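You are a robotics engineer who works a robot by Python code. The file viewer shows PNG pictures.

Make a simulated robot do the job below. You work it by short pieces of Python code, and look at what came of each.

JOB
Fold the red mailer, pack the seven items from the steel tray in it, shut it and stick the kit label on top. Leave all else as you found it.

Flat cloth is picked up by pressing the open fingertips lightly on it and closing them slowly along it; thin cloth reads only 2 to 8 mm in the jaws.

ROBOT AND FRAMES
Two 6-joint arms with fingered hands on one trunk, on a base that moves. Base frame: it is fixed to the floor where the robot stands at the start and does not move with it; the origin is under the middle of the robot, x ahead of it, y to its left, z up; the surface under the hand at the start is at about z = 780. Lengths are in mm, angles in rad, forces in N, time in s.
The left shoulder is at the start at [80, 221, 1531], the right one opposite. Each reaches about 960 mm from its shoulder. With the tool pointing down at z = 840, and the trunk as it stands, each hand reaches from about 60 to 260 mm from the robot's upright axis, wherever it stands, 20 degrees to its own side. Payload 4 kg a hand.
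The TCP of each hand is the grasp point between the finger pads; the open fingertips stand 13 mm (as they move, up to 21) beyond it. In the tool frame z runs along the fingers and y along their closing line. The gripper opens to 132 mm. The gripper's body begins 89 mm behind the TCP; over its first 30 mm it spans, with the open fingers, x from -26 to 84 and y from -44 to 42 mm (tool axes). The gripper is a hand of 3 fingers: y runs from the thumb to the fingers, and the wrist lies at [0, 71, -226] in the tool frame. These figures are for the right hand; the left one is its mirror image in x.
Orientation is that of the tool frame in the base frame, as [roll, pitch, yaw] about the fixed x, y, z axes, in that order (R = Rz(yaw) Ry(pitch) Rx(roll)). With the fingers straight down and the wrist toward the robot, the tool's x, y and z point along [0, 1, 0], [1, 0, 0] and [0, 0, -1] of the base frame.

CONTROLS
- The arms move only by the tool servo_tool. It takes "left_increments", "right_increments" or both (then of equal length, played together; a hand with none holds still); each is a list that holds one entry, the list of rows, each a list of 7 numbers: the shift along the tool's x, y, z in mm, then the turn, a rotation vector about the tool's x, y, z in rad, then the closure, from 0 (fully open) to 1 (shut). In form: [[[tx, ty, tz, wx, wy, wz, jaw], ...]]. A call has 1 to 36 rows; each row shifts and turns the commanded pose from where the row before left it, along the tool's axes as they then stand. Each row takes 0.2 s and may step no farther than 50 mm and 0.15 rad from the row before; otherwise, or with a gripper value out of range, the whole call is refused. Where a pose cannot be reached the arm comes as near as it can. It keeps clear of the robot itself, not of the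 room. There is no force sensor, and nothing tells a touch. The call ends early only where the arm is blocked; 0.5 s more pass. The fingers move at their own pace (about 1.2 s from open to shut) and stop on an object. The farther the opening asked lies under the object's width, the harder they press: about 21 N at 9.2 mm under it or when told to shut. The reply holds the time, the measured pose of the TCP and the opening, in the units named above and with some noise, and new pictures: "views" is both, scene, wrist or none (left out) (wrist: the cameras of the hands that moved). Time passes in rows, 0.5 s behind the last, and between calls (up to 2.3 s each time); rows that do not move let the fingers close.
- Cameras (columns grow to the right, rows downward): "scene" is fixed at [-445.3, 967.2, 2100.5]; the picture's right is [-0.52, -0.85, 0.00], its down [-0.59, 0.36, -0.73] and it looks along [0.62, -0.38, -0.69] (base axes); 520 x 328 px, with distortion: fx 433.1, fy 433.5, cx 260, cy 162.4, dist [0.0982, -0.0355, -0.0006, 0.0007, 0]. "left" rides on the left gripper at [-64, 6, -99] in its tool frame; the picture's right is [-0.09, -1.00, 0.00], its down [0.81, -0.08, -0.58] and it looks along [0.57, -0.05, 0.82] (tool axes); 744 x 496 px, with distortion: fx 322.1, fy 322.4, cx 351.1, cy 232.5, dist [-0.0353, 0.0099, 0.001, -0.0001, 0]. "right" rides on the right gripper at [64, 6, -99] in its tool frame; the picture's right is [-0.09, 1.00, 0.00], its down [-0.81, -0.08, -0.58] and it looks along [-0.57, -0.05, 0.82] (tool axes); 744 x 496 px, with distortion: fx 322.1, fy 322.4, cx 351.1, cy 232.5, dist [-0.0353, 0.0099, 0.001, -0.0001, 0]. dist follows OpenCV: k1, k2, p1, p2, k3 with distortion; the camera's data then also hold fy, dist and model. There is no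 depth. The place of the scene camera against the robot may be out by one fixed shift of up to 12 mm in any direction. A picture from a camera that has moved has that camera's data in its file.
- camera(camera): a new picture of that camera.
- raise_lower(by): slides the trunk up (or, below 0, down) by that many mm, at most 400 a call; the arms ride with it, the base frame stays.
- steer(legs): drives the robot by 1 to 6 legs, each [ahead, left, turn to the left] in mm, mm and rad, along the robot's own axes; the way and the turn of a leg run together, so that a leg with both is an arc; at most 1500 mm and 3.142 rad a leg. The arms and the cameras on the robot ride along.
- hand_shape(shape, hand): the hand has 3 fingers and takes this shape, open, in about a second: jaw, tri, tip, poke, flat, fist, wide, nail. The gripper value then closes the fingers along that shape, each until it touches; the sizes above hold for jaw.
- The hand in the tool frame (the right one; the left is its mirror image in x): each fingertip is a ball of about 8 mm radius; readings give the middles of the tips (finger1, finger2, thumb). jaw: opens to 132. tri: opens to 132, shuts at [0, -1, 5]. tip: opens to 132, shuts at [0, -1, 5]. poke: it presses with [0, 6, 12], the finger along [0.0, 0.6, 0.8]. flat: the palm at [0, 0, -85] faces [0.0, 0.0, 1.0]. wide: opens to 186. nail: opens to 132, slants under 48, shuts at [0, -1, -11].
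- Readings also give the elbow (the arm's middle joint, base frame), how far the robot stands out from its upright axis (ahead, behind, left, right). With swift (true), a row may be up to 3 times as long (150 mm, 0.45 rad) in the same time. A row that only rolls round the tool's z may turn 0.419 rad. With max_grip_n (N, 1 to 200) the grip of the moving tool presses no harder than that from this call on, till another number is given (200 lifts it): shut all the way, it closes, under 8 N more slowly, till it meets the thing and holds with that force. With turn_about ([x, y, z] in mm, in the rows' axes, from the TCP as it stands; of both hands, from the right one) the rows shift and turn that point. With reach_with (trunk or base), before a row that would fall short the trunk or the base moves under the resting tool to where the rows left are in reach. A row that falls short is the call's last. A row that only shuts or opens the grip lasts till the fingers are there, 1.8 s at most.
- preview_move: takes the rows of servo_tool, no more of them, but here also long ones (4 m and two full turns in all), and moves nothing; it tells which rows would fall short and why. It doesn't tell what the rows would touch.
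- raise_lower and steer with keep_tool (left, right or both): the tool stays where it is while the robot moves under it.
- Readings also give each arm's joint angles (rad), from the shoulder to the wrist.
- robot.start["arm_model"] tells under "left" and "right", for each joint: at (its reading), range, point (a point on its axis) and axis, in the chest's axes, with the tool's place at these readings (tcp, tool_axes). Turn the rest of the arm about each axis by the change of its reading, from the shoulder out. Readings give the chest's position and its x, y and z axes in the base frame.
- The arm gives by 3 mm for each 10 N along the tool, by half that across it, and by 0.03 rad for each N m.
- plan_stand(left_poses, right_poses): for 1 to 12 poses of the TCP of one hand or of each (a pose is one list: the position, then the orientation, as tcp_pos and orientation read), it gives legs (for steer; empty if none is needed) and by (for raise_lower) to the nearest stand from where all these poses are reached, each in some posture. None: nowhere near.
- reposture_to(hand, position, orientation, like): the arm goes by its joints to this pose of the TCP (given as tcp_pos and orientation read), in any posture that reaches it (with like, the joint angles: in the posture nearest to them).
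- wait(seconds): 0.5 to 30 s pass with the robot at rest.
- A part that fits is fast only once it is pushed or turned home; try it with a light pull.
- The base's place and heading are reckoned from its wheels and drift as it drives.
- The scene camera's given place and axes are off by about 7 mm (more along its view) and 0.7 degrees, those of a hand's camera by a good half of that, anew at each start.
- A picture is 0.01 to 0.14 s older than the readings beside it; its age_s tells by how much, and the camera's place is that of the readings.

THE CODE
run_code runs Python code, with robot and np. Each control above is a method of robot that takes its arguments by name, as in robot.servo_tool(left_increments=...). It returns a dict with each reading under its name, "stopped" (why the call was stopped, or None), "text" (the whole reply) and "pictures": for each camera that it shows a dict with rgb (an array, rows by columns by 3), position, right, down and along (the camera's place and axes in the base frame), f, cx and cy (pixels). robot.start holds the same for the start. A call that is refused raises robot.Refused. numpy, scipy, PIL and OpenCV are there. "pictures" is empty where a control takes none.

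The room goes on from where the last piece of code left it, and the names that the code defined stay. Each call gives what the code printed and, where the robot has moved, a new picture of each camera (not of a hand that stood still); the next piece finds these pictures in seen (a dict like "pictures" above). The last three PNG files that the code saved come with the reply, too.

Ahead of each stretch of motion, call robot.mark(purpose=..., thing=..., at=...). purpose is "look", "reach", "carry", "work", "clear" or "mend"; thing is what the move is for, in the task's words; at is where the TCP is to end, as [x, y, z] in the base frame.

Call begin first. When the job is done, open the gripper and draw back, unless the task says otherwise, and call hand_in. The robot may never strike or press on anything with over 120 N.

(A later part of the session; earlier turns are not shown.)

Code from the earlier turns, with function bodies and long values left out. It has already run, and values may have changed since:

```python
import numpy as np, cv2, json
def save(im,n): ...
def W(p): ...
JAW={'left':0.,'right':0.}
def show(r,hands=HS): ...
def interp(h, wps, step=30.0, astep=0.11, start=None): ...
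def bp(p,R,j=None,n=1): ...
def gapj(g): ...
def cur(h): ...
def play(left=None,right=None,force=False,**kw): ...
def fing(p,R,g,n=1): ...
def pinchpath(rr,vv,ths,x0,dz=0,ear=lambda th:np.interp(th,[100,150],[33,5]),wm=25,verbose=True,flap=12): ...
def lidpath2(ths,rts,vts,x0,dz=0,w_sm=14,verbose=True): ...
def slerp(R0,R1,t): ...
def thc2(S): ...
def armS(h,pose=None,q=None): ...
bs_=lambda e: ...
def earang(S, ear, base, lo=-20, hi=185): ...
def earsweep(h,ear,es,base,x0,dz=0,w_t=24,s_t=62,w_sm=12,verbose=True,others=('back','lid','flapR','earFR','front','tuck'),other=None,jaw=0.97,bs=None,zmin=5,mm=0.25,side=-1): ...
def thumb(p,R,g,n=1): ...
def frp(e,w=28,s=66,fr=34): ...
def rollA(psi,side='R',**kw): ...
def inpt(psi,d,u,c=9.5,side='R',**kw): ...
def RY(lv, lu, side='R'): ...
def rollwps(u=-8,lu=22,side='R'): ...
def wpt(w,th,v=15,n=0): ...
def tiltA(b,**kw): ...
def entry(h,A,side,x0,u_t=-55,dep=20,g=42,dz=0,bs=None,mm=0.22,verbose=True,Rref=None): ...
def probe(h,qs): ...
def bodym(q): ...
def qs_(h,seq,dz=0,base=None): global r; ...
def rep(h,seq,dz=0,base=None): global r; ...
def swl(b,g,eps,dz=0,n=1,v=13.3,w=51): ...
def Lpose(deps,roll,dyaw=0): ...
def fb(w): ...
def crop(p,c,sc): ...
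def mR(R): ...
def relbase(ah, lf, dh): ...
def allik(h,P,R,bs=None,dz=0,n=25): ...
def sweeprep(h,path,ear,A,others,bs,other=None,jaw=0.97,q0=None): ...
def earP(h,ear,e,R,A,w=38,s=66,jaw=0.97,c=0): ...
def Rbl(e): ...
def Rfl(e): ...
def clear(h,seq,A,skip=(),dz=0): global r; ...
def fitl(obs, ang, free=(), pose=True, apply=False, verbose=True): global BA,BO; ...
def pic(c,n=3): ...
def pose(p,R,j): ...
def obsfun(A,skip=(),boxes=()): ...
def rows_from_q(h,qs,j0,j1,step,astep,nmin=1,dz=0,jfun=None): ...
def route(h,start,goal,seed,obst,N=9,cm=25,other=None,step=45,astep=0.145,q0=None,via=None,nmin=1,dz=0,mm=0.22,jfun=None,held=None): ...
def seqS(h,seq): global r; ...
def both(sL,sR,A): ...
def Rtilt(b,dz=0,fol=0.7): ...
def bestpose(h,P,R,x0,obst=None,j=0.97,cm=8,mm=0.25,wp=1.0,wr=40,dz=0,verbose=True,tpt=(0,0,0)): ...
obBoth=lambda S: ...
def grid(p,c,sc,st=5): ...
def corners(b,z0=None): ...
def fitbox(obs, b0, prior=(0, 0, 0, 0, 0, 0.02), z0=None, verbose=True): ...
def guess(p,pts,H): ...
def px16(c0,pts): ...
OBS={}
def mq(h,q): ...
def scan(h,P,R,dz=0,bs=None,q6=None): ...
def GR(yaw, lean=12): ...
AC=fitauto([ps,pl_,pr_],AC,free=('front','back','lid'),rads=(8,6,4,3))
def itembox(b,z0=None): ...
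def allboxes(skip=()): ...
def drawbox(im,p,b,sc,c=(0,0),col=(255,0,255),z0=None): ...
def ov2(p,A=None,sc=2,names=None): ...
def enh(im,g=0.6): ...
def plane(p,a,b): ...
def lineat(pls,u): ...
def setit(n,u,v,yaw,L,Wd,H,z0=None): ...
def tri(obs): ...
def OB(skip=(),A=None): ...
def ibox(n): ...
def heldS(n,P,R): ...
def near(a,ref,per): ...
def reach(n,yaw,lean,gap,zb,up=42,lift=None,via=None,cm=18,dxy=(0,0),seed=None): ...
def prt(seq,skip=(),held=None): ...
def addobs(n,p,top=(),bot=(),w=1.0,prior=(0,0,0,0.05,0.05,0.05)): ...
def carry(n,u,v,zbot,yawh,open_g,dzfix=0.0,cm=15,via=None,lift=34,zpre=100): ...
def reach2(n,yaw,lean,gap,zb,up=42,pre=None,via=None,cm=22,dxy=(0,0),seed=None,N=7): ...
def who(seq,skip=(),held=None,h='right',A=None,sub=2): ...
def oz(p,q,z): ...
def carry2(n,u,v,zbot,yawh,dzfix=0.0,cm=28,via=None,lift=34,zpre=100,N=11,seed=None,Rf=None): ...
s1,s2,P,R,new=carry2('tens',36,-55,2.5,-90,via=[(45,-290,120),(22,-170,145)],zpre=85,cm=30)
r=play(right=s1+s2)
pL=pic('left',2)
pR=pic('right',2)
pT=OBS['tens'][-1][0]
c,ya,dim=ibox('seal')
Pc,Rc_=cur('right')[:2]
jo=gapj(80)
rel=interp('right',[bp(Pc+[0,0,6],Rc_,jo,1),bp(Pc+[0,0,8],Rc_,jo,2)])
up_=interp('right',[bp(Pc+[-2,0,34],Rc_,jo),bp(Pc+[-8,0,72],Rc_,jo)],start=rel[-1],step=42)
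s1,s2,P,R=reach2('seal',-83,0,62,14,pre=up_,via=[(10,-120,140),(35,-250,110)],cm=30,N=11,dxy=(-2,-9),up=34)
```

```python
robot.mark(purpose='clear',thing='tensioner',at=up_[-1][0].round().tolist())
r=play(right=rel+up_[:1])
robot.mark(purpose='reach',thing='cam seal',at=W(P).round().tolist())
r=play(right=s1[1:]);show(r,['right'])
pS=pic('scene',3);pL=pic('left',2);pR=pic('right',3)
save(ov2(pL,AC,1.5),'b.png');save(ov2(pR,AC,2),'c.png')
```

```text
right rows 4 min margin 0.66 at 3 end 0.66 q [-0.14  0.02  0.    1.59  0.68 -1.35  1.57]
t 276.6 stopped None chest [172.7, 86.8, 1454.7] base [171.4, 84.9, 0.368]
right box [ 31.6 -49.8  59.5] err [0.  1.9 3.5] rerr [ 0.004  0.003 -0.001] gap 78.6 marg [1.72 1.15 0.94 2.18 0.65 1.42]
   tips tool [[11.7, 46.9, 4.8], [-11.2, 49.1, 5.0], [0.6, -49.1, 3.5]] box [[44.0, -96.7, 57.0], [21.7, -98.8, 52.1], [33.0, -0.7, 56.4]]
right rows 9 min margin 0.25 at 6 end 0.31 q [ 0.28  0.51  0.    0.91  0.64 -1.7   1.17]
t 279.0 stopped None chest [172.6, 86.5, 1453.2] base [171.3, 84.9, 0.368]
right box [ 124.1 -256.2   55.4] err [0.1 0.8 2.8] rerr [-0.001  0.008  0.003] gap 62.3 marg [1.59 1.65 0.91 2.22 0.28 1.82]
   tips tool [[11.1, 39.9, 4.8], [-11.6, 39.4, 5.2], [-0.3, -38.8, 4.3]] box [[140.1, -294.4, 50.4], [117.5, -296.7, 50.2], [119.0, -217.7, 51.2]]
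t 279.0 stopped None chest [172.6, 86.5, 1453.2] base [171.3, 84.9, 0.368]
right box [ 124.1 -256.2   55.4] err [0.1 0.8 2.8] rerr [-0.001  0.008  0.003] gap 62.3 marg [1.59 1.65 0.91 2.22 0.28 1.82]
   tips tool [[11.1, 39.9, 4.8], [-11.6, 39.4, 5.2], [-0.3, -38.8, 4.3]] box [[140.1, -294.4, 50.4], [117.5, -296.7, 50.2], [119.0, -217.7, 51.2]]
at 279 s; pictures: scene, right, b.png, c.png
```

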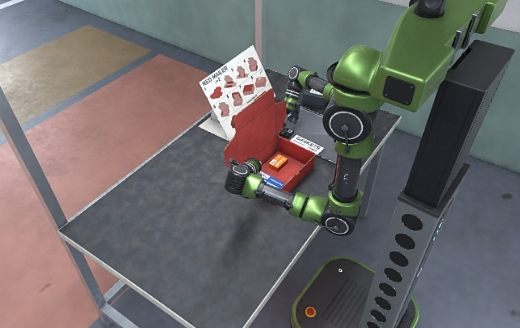

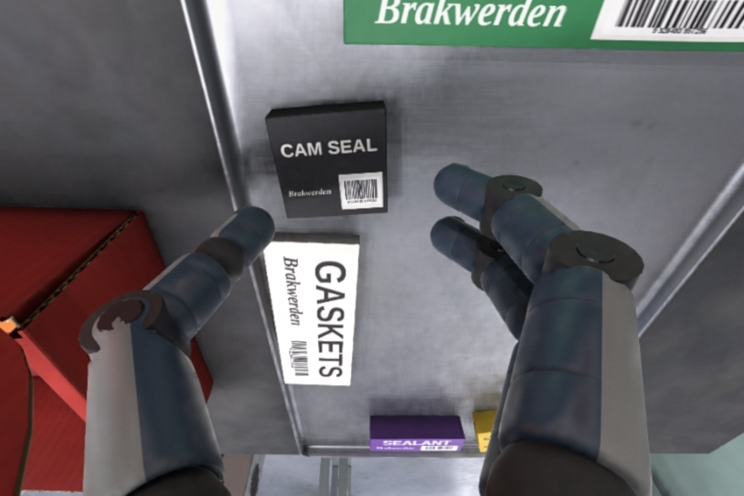

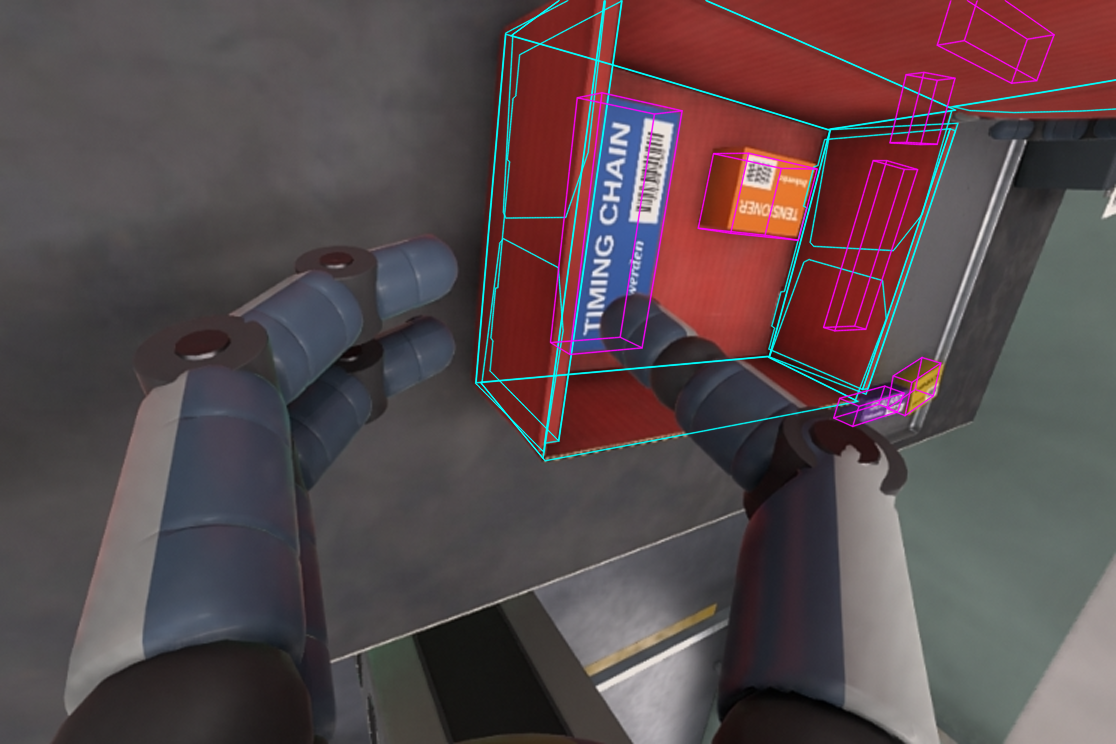

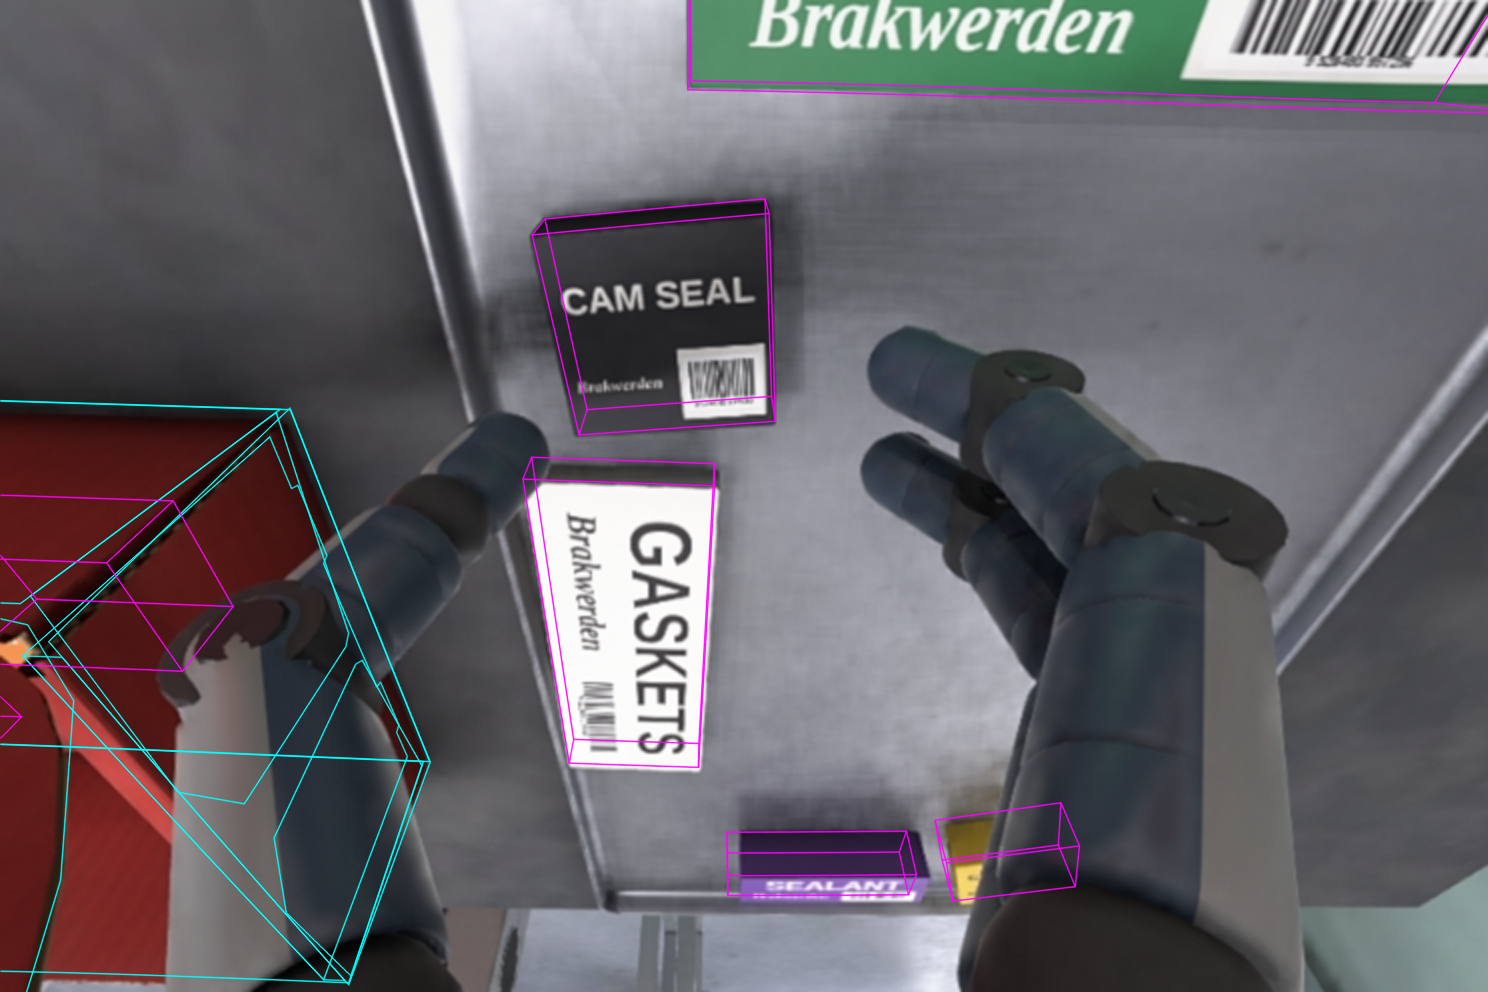

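```python
for q in [(412,0),(482,310),(362,0),(372,0),(382,0),(440,310),(447,310),(455,310)]: print(q,oz(pR,q,16),oz(pR,q,2.5))
C=np.array([oz(pR,q,15.5) for q in [(530,235),(771,213),(776,423),(575,436)]]);print(C,C.mean(0))
addobs('sealant',pR,top=[(740,878),(930,876),(741,902),(922,901)],bot=[(738,832),(920,832)],w=1.5,prior=(0,0,0,0.05,0.1,0.1))
addobs('bolts',pR,top=[(950,866),(957,902)],bot=[(945,825)],w=1.5)
print([oz(pR,q,13.3) for q in [(719,488),(701,772),(567,769),(535,483)]],[oz(pR,q,2.5) for q in [(717,465),(550,461)]])
save(grid(pR,(160,60,440,260),5,20),'c.png')
```

```text
(412, 0) [ 190.5 -202.3   16. ] [ 190.5 -197.1    2.5]
(482, 310) [ 131.1 -205.7   16. ] [ 125.4 -200.9    2.5]
(362, 0) [ 190.3 -193.1   16. ] [ 190.3 -187.     2.5]
(372, 0) [ 190.3 -194.9   16. ] [ 190.4 -189.1    2.5]
(382, 0) [ 190.4 -196.8   16. ] [ 190.4 -191.1    2.5]
(440, 310) [ 130.8 -195.8   16. ] [ 125.1 -190.     2.5]
(447, 310) [ 130.8 -197.5   16. ] [ 125.2 -191.8    2.5]
(455, 310) [ 130.9 -199.4   16. ] [ 125.2 -193.9    2.5]
[[ 148.5 -218.9   15.5]
 [ 155.  -270.9   15.5]
 [ 102.7 -277.1   15.5]
 [  96.5 -224.6   15.5]] [ 125.675 -247.875   15.5  ]
sealant [ 604.1 -145.4  -86.7   88.    23.2   24.1] box [-152. -329.] res 8.4
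bolts [ 644.8 -223.9  -70.7   58.7   45.7   20.7] box [-142. -417.] res 6.1
[array([  79.2, -263.5,   13.3]), array([ -71.9, -263.2,   13.3]), array([ -72.9, -206.6,   13.3]), array([  78.7, -211.4,   13.3])] [array([  79.4, -263. ,    2.5]), array([  78.8, -213.5,    2.5])]
at 279 s; pictures: c.png
```

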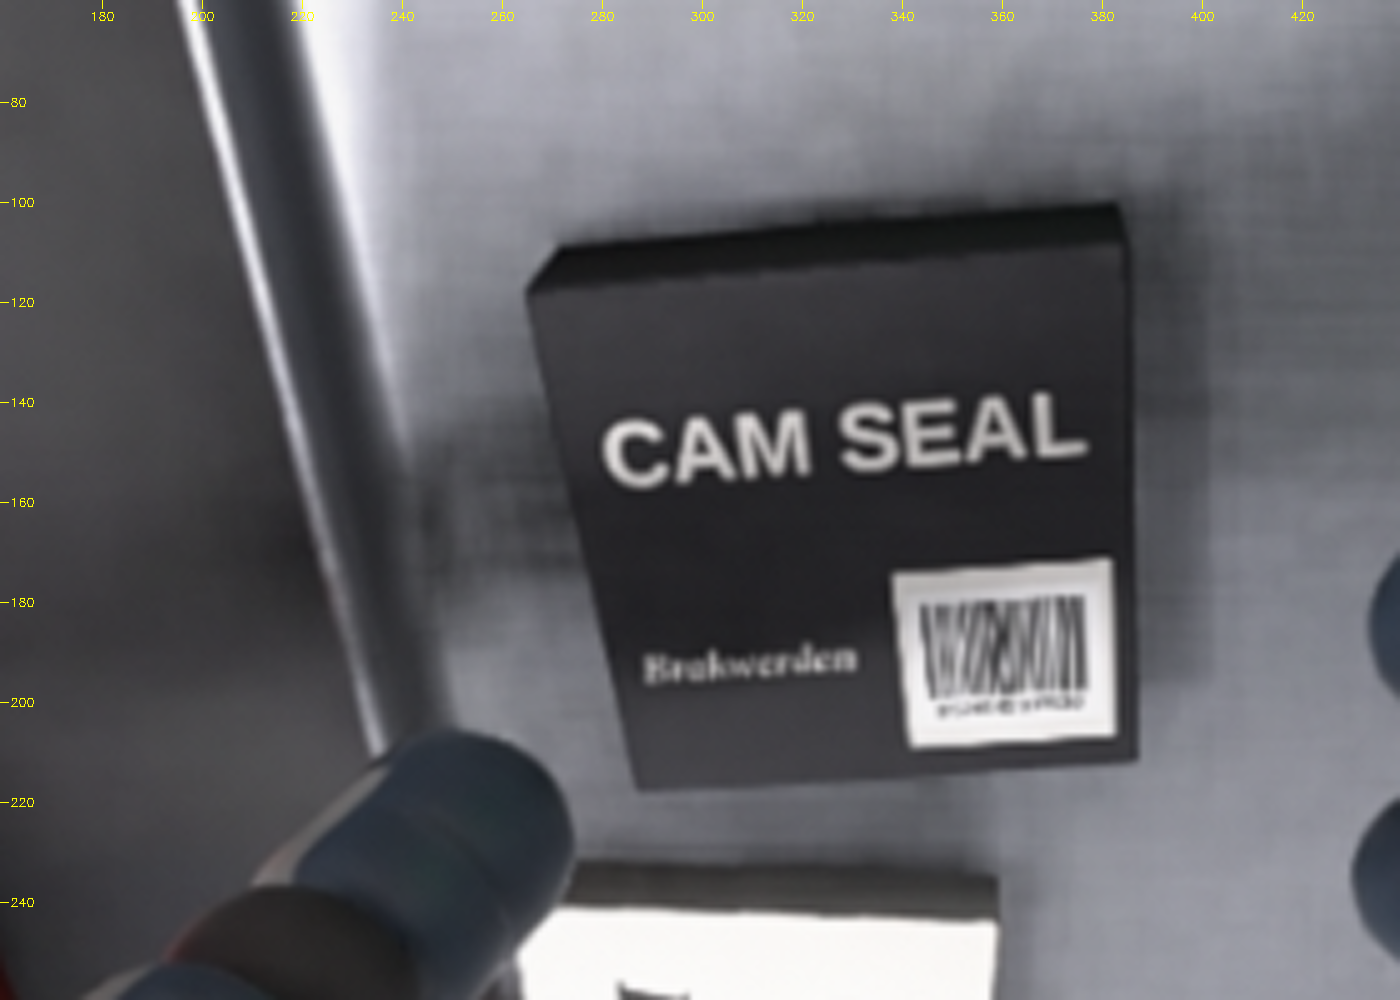

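```python
setit('seal',125.7,-247.9,-83.2,52.5,52.5,13,2.5)
Pc,Rc_=cur('right')[:2];j=JAW['right']
P=Pc+[2.0,5.8,-36.8]
s2=interp('right',[bp(Pc+[1.6,5,-18],Rc_,j),bp(P+[0,0,6],Rc_,j),bp(P,Rc_,j),bp(P,Rc_,j)],step=30)
robot.mark(purpose='reach',thing='cam seal',at=W(P).round().tolist())
r=play(right=s2+[pose(P,Rc_,1.0)],max_grip_n=10);show(r,['right'])
```

```text
right rows 5 min margin 0.36 at 0 end 0.43 q [ 0.26  0.57  0.    0.7   0.64 -1.58  1.09]
t 281.4 stopped None chest [172.7, 86.2, 1453.2] base [171.4, 84.8, 0.368]
right box [ 126.6 -252.5   18.6] err [ 0.6 -1.3  2.8] rerr [-0.003  0.003 -0.   ] gap 48.6 marg [1.6  1.62 0.72 2.23 0.41 1.9 ]
   tips tool [[12.0, 33.5, 5.6], [-11.9, 33.1, 5.5], [0.5, -30.6, 3.5]] box [[142.6, -284.4, 13.0], [118.8, -286.9, 13.2], [123.4, -222.1, 15.0]]
t 281.4 stopped None chest [172.7, 86.2, 1453.2] base [171.4, 84.8, 0.368]
right box [ 126.6 -252.5   18.6] err [ 0.6 -1.3  2.8] rerr [-0.003  0.003 -0.   ] gap 48.6 marg [1.6  1.62 0.72 2.23 0.41 1.9 ]
   tips tool [[12.0, 33.5, 5.6], [-11.9, 33.1, 5.5], [0.5, -30.6, 3.5]] box [[142.6, -284.4, 13.0], [118.8, -286.9, 13.2], [123.4, -222.1, 15.0]]
at 281 s; pictures: scene, right
```

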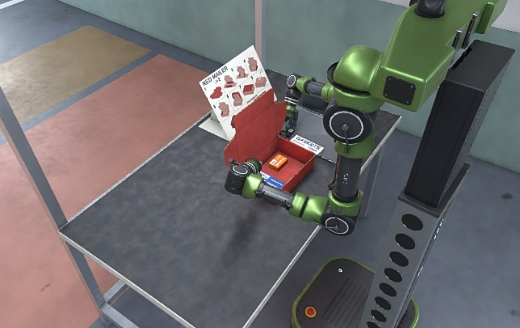

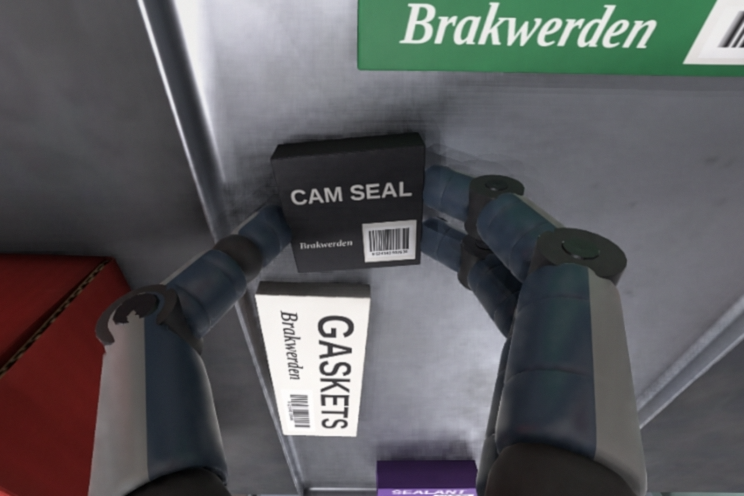

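```python
pR0=pic('right',2)
C=np.array([oz(pR0,q,15.5) for q in [(542,319),(852,293),(842,530),(594,545)]]);print(C,C.mean(0))
setit('seal',*C.mean(0)[:2],-83.5,52.5,52.5,13,2.5)
Pc,Rc_=cur('right')[:2]
s1,s2,P,R,new=carry2('seal',6,62,25.5,-90,via=[(75,-270,100),(20,-190,135),(0,-60,135)],zpre=75,cm=28,N=13,lift=14)
```

```text
[[ 147.2 -224.9   15.5]
 [ 153.6 -276.9   15.5]
 [ 102.  -283.3   15.5]
 [  95.6 -230.4   15.5]] [ 124.6   -253.875   15.5  ]
right 15 rows; margin 0.24 (row 3, joint 4) body 0.49 (row 5) low 5
(126,-251,26|10 flapR-body) (126,-251,30|10 flapR-body) (112,-259,50|14 flapR-body) (86,-252,74|26 flapR-th20) (60,-225,98|27 flapR-th20) (39,-192,120|26 flapR-cam) (28,-152,135|25 flapR-cam) (23,-107,140|26 outR-f200) (17,-64,132|27 inR-f200) (10,-21,118|30 lid-cam) (5,21,103|29 lid-cam) (8,63,88|17 lid-cam) (8,63,70|15 lid-cam) (8,63,51|5 chain-th00) (8,63,39|-5 chain-th00)
at 281 s; pictures: none, as the robot has not moved
```

```python
robot.mark(purpose='carry',thing='cam seal',at=W(P).round().tolist())
r=play(right=s1[:2]);show(r,['right'])
pR=pic('right',2)
save(np.hstack([crop(pR0,(230,100,520,330),3),crop(pR,(230,100,520,330),3)]),'c.png')
```

```text
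right rows 2 min margin 0.38 at 1 end 0.38 q [ 0.26  0.54  0.    0.79  0.64 -1.63  1.13]
t 282.2 stopped None chest [172.6, 86.3, 1453.2] base [171.3, 84.9, 0.368]
right box [ 127.1 -250.6   31.9] err [1.1 0.6 2.1] rerr [-0.     0.003 -0.001] gap 47.7 marg [1.6  1.64 0.79 2.22 0.37 1.87]
   tips tool [[12.0, 33.5, 5.6], [-11.7, 33.1, 5.7], [-0.3, -31.8, 3.9]] box [[143.0, -282.4, 26.2], [119.4, -284.8, 26.2], [122.9, -219.0, 28.1]]
t 282.2 stopped None chest [172.6, 86.3, 1453.2] base [171.3, 84.9, 0.368]
right box [ 127.1 -250.6   31.9] err [1.1 0.6 2.1] rerr [-0.     0.003 -0.001] gap 47.7 marg [1.6  1.64 0.79 2.22 0.37 1.87]
   tips tool [[12.0, 33.5, 5.6], [-11.7, 33.1, 5.7], [-0.3, -31.8, 3.9]] box [[143.0, -282.4, 26.2], [119.4, -284.8, 26.2], [122.9, -219.0, 28.1]]
at 282 s; pictures: scene, right, c.png
```

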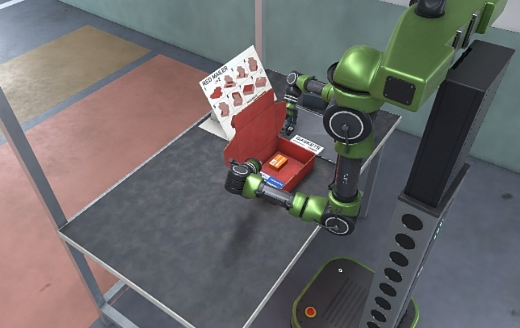

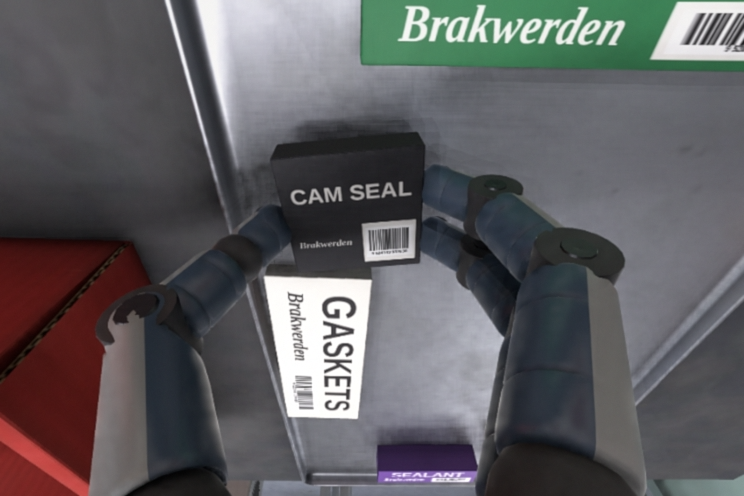

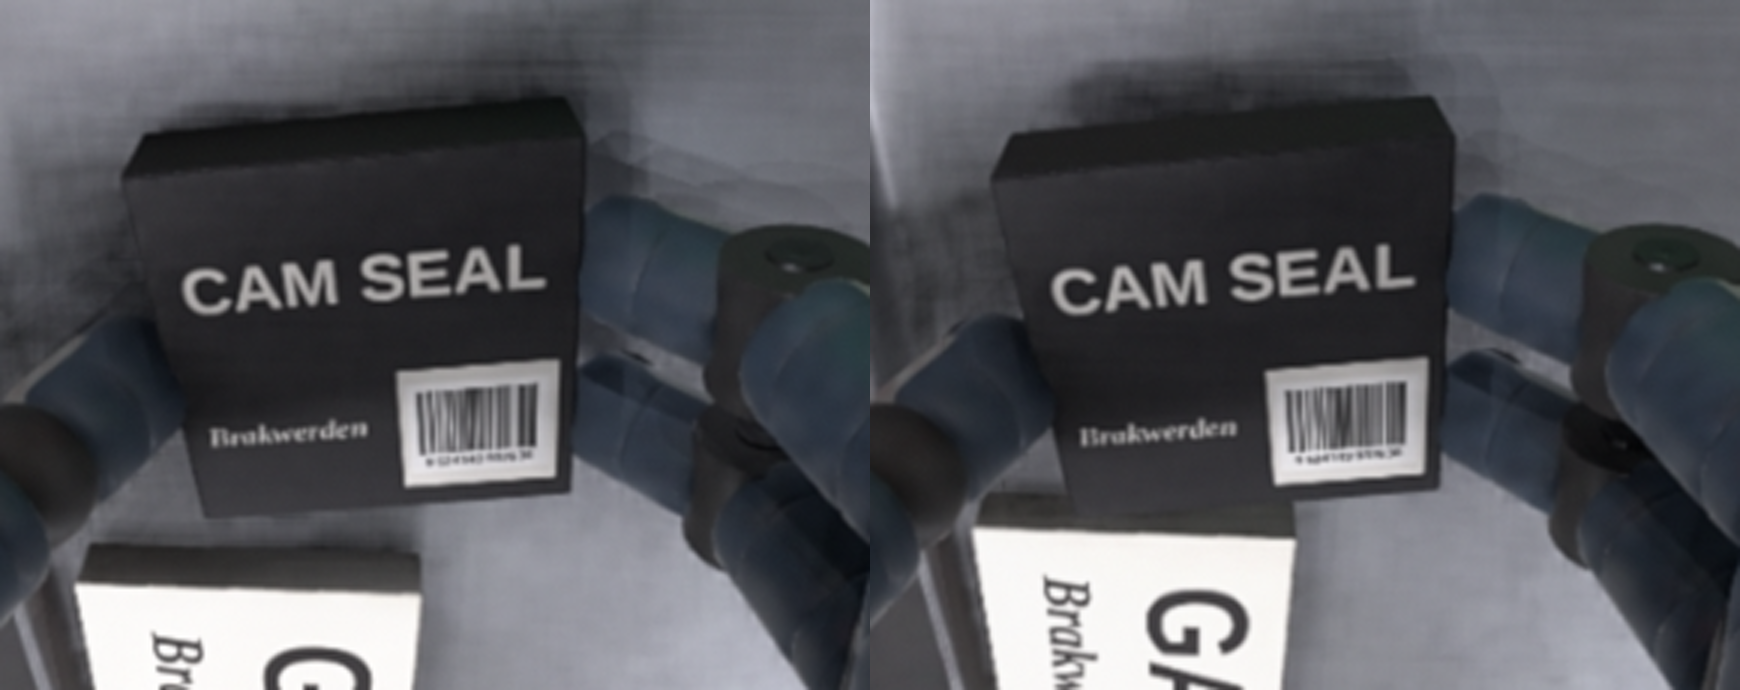

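```python
r=play(right=s1[2:]+s2);show(r,['right']);setit(*new)
pL=pic('left',2);pR=pic('right',2)
save(ov2(pL,AC,1.5),'b.png');save(ov2(pR,AC,1.5),'c.png')
```

```text
right rows 13 min margin 0.24 at 1 end 0.71 q [-0.4   0.16  0.    1.39  0.66 -1.3   1.87]
t 285.4 stopped None chest [170.9, 87.4, 1454.7] base [171.3, 84.9, 0.368]
right box [ 8.5 63.1 41.2] err [0.4 0.1 2.4] rerr [-0.003 -0.     0.003] gap 47.7 marg [1.47 1.3  1.16 2.2  0.7  1.13]
   tips tool [[12.0, 33.5, 5.6], [-11.7, 33.1, 5.7], [-0.3, -31.8, 3.9]] box [[20.6, 29.7, 35.7], [-3.1, 30.0, 35.6], [8.1, 94.9, 37.2]]
t 285.4 stopped None chest [170.9, 87.4, 1454.7] base [171.3, 84.9, 0.368]
right box [ 8.5 63.1 41.2] err [0.4 0.1 2.4] rerr [-0.003 -0.     0.003] gap 47.7 marg [1.47 1.3  1.16 2.2  0.7  1.13]
   tips tool [[12.0, 33.5, 5.6], [-11.7, 33.1, 5.7], [-0.3, -31.8, 3.9]] box [[20.6, 29.7, 35.7], [-3.1, 30.0, 35.6], [8.1, 94.9, 37.2]]
at 285 s; pictures: scene, right, b.png, c.png
```

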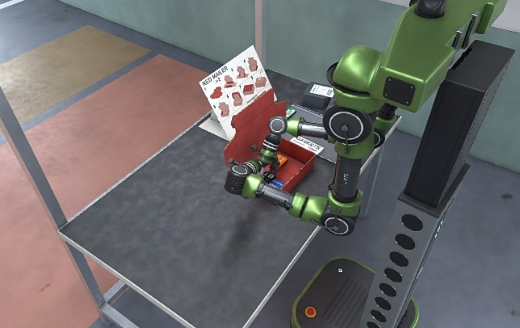

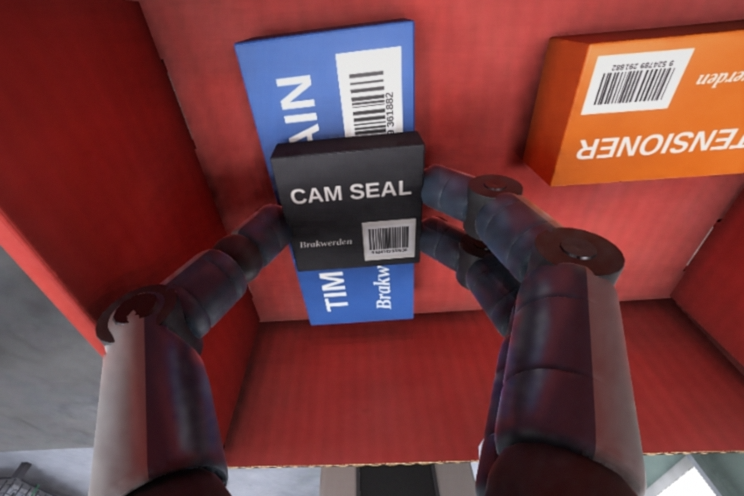

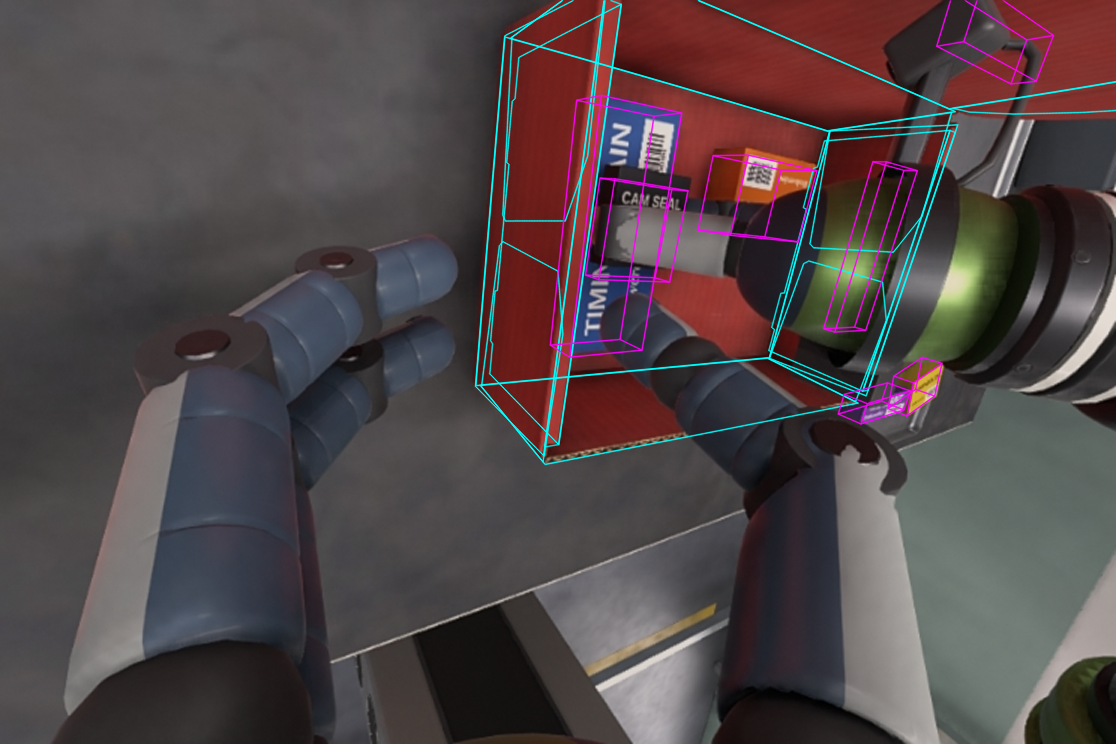

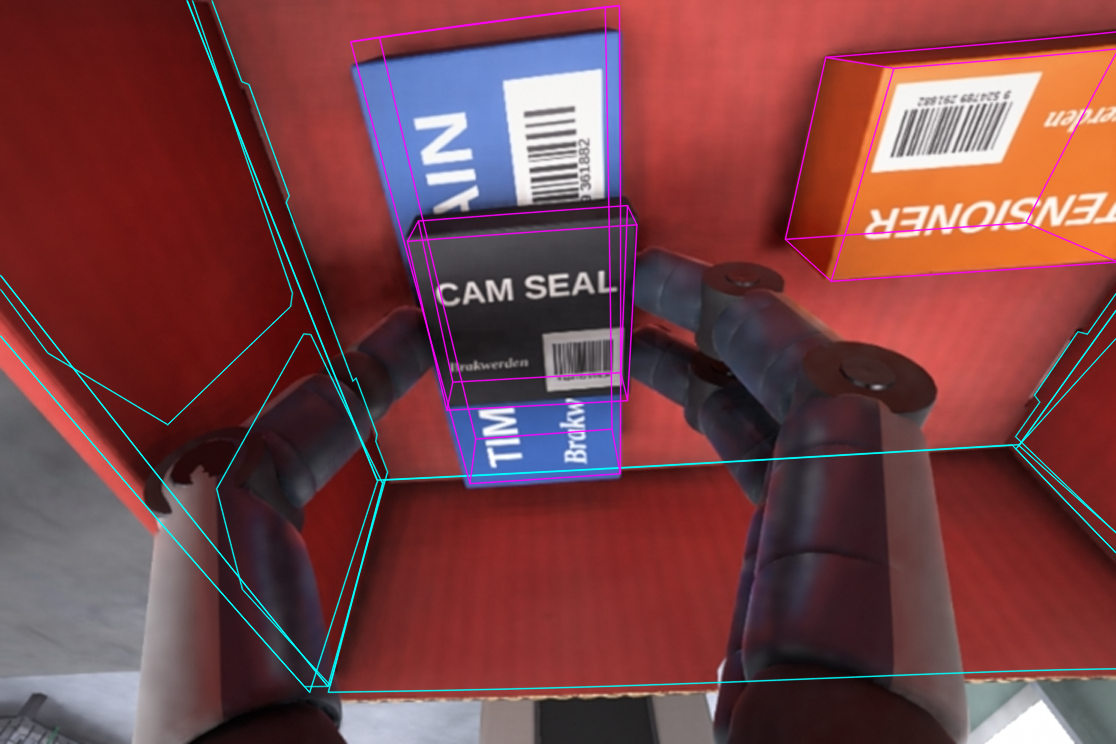

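```python
def ev(n,yaw,lean,gap,zb=15,bs=None):
    c,ya,dim=ibox(n);R=GR(yaw,lean);P=np.array([c[0],c[1],zb])-R@np.array([0,0,4.6]);o=[]
    for dz in (0,50):
        m,q=scan('right',P+[0,0,dz],R,bs=bs)
        o.append((round(m,2),None if q is None else round(bodym(q),2),None if q is None else q.round(2).tolist()))
    print(n,yaw,lean,o)
for a in [('bolts',-160.7,0,60),('bolts',-160.7,-8,60),('sealant',-176.7,0,40),('sealant',-176.7,-6,40),('sealant',-176.7,-10,40),('sealant',-86.7,0,100),('sealant',-86.7,8,100),('guide',-179,0,52),('guide',-179,5,52),('guide',-89,0,52),('guide',-89,8,52),('gask',-180,0,52),('gask',-180,-5,52)]: ev(*a)
for u,v,z in((-40,0,40),(-40,0,110),(0,0,50),(-20,-40,50)):
    for yaw in (-180,-150,-120):
        m,q=scan('right',[u,v,z],GR(yaw,0));print(u,v,z,yaw,round(m,2),None if q is None else (q.round(2),round(bodym(q),2)))
```

```text
bolts -160.7 0 [(np.float64(0.28), np.float64(0.28), [0.95, -0.14, 0.0, 1.67, 0.68, -1.35, 1.76]), (np.float64(0.27), np.float64(0.27), [0.95, -0.15, 0.0, 1.82, 0.67, -1.47, 1.85])]
bolts -160.7 -8 [(np.float64(0.36), np.float64(0.36), [0.98, -0.06, 0.0, 1.58, 0.71, -1.47, 1.82]), (np.float64(0.35), np.float64(0.35), [0.98, -0.07, 0.0, 1.74, 0.7, -1.58, 1.92])]
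sealant -176.7 0 [(np.float64(0.04), np.float64(0.04), [0.73, -0.38, 0.0, 1.86, 0.56, -1.03, 2.17]), (np.float64(0.03), np.float64(0.03), [0.73, -0.39, 0.0, 2.02, 0.52, -1.15, 2.26])]
sealant -176.7 -6 [(np.float64(0.09), np.float64(0.09), [0.8, -0.33, 0.0, 1.82, 0.63, -1.14, 2.16]), (np.float64(0.07), np.float64(0.07), [0.8, -0.35, 0.0, 1.98, 0.6, -1.25, 2.25])]
sealant -176.7 -10 [(np.float64(0.12), np.float64(0.12), [0.84, -0.3, 0.0, 1.79, 0.67, -1.21, 2.16]), (np.float64(0.11), np.float64(0.11), [0.84, -0.31, 0.0, 1.95, 0.65, -1.32, 2.25])]
sealant -86.7 0 [(np.float64(0.0), np.float64(0.3), [0.73, -0.12, 0.0, 1.64, 0.52, -2.0, 0.89]), (-1, None, None)]
sealant -86.7 8 [(np.float64(0.05), np.float64(0.25), [0.8, -0.17, 0.0, 1.69, 0.57, -1.96, 0.76]), (-1, None, None)]
guide -179 0 [(np.float64(0.37), np.float64(1.06), [0.29, 0.56, 0.0, 0.73, 0.33, -0.64, 2.63]), (np.float64(0.28), np.float64(0.99), [0.29, 0.49, 0.0, 0.99, 0.27, -0.83, 2.72])]
guide -179 5 [(np.float64(0.28), np.float64(1.08), [0.25, 0.53, 0.0, 0.77, 0.19, -0.61, 2.72]), (np.float64(0.23), np.float64(1.02), [0.25, 0.47, 0.0, 1.02, 0.15, -0.8, 2.77])]
guide -89 0 [(-1, None, None), (-1, None, None)]
guide -89 8 [(-1, None, None), (np.float64(0.09), np.float64(1.27), [0.38, 0.85, 0.0, 0.34, 0.69, -1.43, 0.93])]
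gask -180 0 [(np.float64(0.09), np.float64(0.57), [0.17, -0.11, 0.0, 1.63, 0.15, -0.84, 2.91]), (np.float64(0.07), np.float64(0.56), [0.17, -0.12, 0.0, 1.79, 0.13, -0.99, 2.94])]
gask -180 -5 [(np.float64(0.17), np.float64(0.48), [0.23, -0.1, 0.0, 1.62, 0.28, -0.87, 2.83]), (np.float64(0.12), np.float64(0.47), [0.23, -0.11, 0.0, 1.77, 0.25, -1.01, 2.88])]
-40 0 40 -180 0.53 (array([-0.55, -0.12,  0.  ,  1.7 , -0.41, -1.01, -2.47]), np.float64(0.98))
-40 0 40 -150 -1 None
-40 0 40 -120 0.69 (array([-0.34, -0.1 ,  0.  ,  1.69,  0.49, -1.07,  2.31]), np.float64(1.0))
-40 0 110 -180 0.44 (array([-0.55, -0.11,  0.  ,  1.9 , -0.37, -1.19, -2.56]), np.float64(0.99))
-40 0 110 -150 -1 None
-40 0 110 -120 0.59 (array([-0.34, -0.1 ,  0.  ,  1.89,  0.45, -1.25,  2.42]), np.float64(1.0))
0 0 50 -180 0.46 (array([-0.49, -0.03,  0.  ,  1.64, -0.37, -1.01, -2.54]), np.float64(1.07))
0 0 50 -150 0.02 (array([-0.4 , -0.04,  0.  ,  1.66,  0.1 , -0.92,  2.98]), np.float64(1.06))
0 0 50 -120 0.71 (array([-0.31, -0.  ,  0.  ,  1.61,  0.51, -1.11,  2.29]), np.float64(1.1))
-20 -40 50 -180 0.37 (array([-0.42, -0.12,  0.  ,  1.73, -0.32, -0.99, -2.63]), np.float64(0.98))
-20 -40 50 -150 0.13 (array([-0.31, -0.13,  0.  ,  1.74,  0.17, -0.94,  2.88]), np.float64(0.97))
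-20 -40 50 -120 0.79 (array([-0.22, -0.08,  0.  ,  1.7 ,  0.54, -1.16,  2.21]), np.float64(1.02))
at 285 s; pictures: none, as the robot has not moved
```

```python
Pc,Rc_=cur('right')[:2]
jo=gapj(60)
rel=interp('right',[bp(Pc+[0,0,0.3],Rc_,jo,1),bp(Pc+[0,0,1],Rc_,jo,2)])
up_=interp('right',[bp(Pc+[-1,-1,22],Rc_,jo),bp(Pc+[-8,-12,54],Rc_,jo)],start=rel[-1],step=42)
s1,s2,P,R=reach2('bolts',-160.7,-3,62,15,pre=up_,via=[(-30,-100,135),(-80,-260,120)],cm=30,N=11,up=40,seed=[0.96,-0.1,0,1.8,0.68,-1.5,1.85])
who(s1+s2)
```

```text
right 16 rows; margin 0.35 (row 6, joint 4) body 0.26 (row 10) low -2
(7,62,61|6 seal-f100) (0,51,93|17 seal-th00) (-7,11,106|29 lid-cam) (-14,-28,118|37 lid-cam) (-23,-68,129|30 inR-f100) (-32,-109,135|25 inR-f100) (-42,-150,135|31 inR-th00) (-53,-191,131|25 inR-th00) (-66,-230,122|37 outR-th00) (-80,-268,111|68 sealant-f200) (-95,-306,99|53 sealant-f200) (-110,-344,87|39 sealant-f100) (-126,-381,75|29 bolts-f100) (-142,-417,60|19 bolts-f100) (-142,-417,34|7 bolts-f100) (-142,-417,20|7 bolts-f100)
at 285 s; pictures: none, as the robot has not moved
```

```python
robot.mark(purpose='clear',thing='cam seal',at=up_[-1][0].round().tolist())
r=play(right=rel+up_[:1])
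robot.mark(purpose='reach',thing='bolts',at=W(P).round().tolist())
r=play(right=s1[1:]);show(r,['right'])
pL=pic('left',2);pR=pic('right',3)
save(ov2(pL,AC,1.5),'b.png');save(ov2(pR,None,2),'c.png')
```

```text
right rows 4 min margin 0.65 at 3 end 0.65 q [-0.39  0.15  0.    1.46  0.65 -1.35  1.9 ]
t 287.6 stopped None chest [170.6, 87.0, 1454.7] base [171.3, 84.8, 0.368]
right box [ 6.4 62.  63.7] err [-0.8 -0.   2.9] rerr [ 0.001  0.    -0.   ] gap 59.4 marg [1.47 1.29 1.08 2.21 0.64 1.08]
   tips tool [[11.8, 38.1, 6.2], [-12.6, 37.5, 5.9], [0.5, -39.2, 4.5]] box [[18.2, 23.9, 57.5], [-6.2, 24.5, 57.8], [6.9, 101.2, 59.2]]
right rows 13 min margin 0.35 at 5 end 0.52 q [ 0.96 -0.12  0.    1.76  0.68 -1.49  1.86]
t 290.7 stopped None chest [170.9, 86.7, 1453.1] base [171.4, 84.8, 0.368]
right box [-141.1 -415.6   63.5] err [1.  1.3 3.9] rerr [0.005 0.005 0.005] gap 60.1 marg [0.9  1.02 0.78 2.18 0.5  1.14]
   tips tool [[11.8, 38.1, 6.2], [-12.6, 37.5, 5.9], [0.4, -40.5, 4.5]] box [[-173.2, -439.2, 56.6], [-180.8, -416.0, 58.4], [-102.9, -402.2, 59.0]]
t 290.7 stopped None chest [170.9, 86.7, 1453.1] base [171.4, 84.8, 0.368]
right box [-141.1 -415.6   63.5] err [1.  1.3 3.9] rerr [0.005 0.005 0.005] gap 60.1 marg [0.9  1.02 0.78 2.18 0.5  1.14]
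   tips tool [[11.8, 38.1, 6.2], [-12.6, 37.5, 5.9], [0.4, -40.5, 4.5]] box [[-173.2, -439.2, 56.6], [-180.8, -416.0, 58.4], [-102.9, -402.2, 59.0]]
at 291 s; pictures: scene, right, b.png, c.png
```

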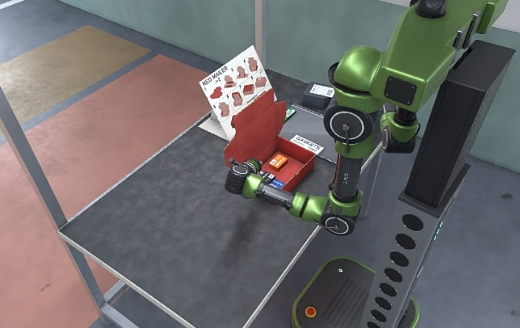

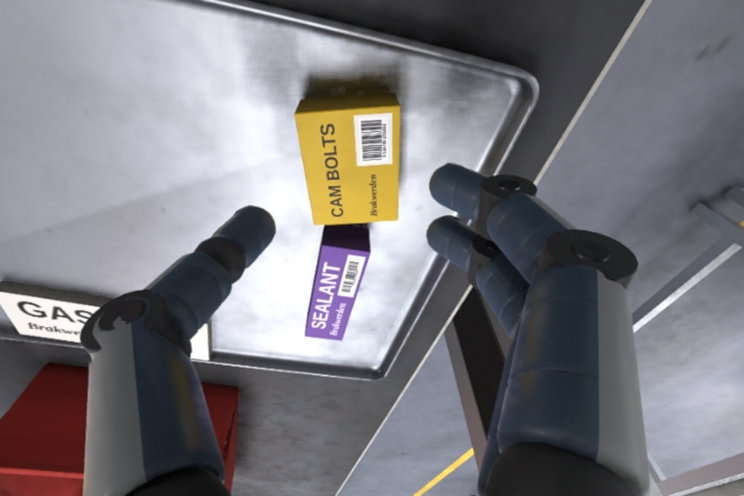

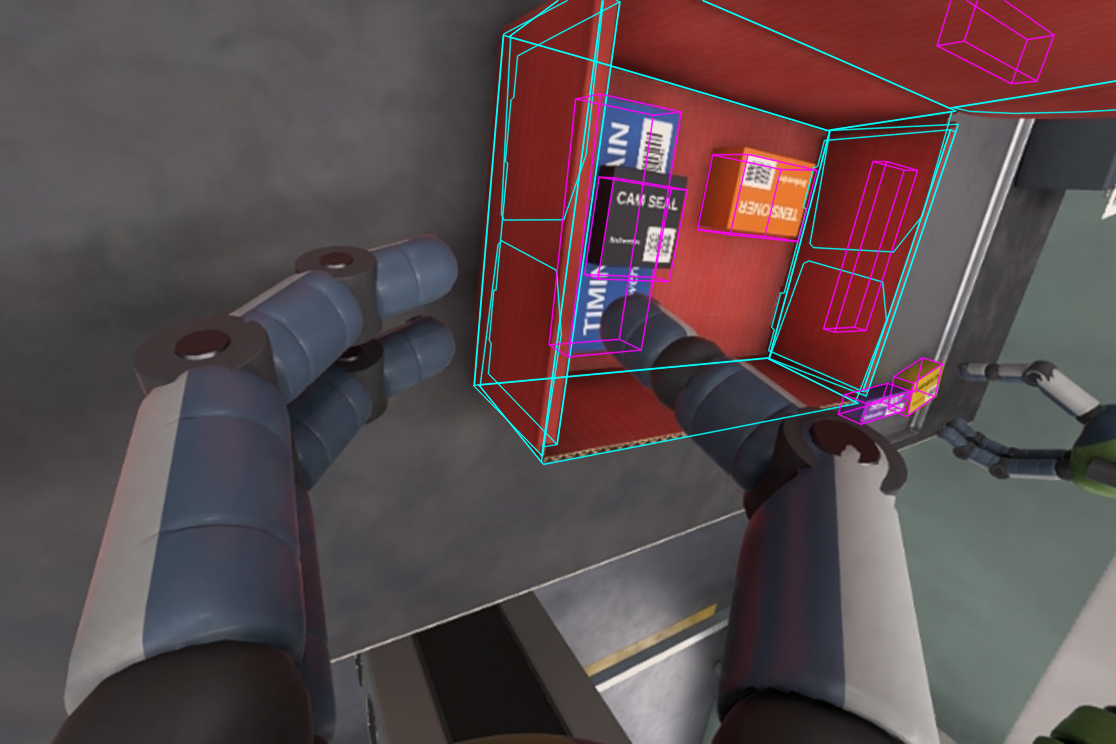

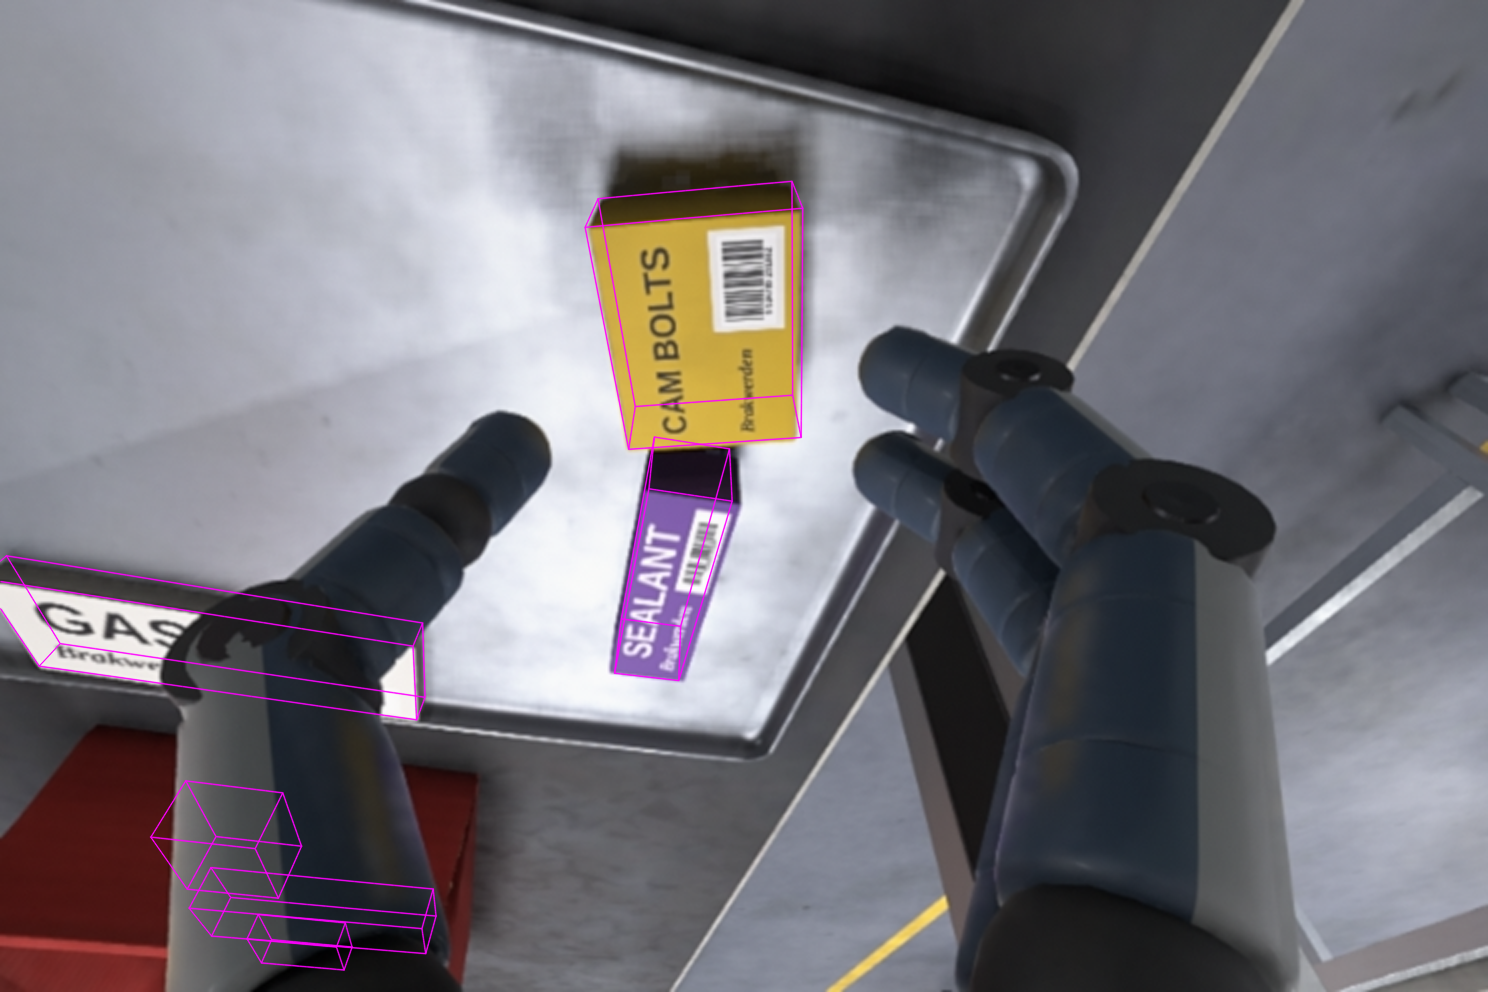

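```python
addobs('sealant',pR,top=[(644,493),(741,504),(686,681),(609,673)],bot=[(737,455)],w=1.5,prior=(0,0,0,0.05,0.1,0.1))
addobs('bolts',pR,top=[(588,228),(802,210),(797,441),(627,450)],bot=[(601,199),(793,184)],w=1.5)
print([oz(pR,q,2.5) for q in [(870,508),(755,735),(1035,175)]])
c,ya,dim=ibox('bolts');Pc,Rc_=cur('right')[:2];j=JAW['right']
P=Pc+[c[0]+140,c[1]+414.9,-42.3];print(P)
s2=interp('right',[bp(P+[0,0,14],Rc_,j),bp(P,Rc_,j),bp(P,Rc_,1.0)],step=30)
robot.mark(purpose='reach',thing='cam bolts',at=W(P).round().tolist())
r=play(right=s2,max_grip_n=14);show(r,['right'])
```

```text
sealant [ 603.4 -145.3  -87.3   87.7   26.6   24. ] box [-153. -328.] res 8.0
bolts [ 644.5 -223.5  -71.5   58.9   45.1   20.8] box [-142. -416.] res 6.5
[array([-212.9, -361.3,    2.5]), array([-218.7, -214.3,    2.5]), array([-208.5, -467.7,    2.5])]
[-144.424 -418.157   17.294]
right rows 3 min margin 0.57 at 0 end 0.60 q [ 0.97 -0.11  0.    1.64  0.69 -1.4   1.78]
t 292.9 stopped None chest [170.9, 86.9, 1453.1] base [171.4, 84.9, 0.368]
right box [-143.2 -417.5   18.8] err [1.2 0.7 1.5] rerr [-0.001  0.007  0.003] gap 40.7 marg [0.9  1.03 0.92 2.17 0.59 1.22]
   tips tool [[12.5, 28.9, 5.3], [-12.0, 27.9, 5.7], [0.7, -27.7, 3.8]] box [[-166.5, -438.6, 13.0], [-173.7, -415.2, 14.0], [-117.0, -408.7, 14.8]]
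t 292.9 stopped None chest [170.9, 86.9, 1453.1] base [171.4, 84.9, 0.368]
right box [-143.2 -417.5   18.8] err [1.2 0.7 1.5] rerr [-0.001  0.007  0.003] gap 40.7 marg [0.9  1.03 0.92 2.17 0.59 1.22]
   tips tool [[12.5, 28.9, 5.3], [-12.0, 27.9, 5.7], [0.7, -27.7, 3.8]] box [[-166.5, -438.6, 13.0], [-173.7, -415.2, 14.0], [-117.0, -408.7, 14.8]]
at 293 s; pictures: scene, right
```

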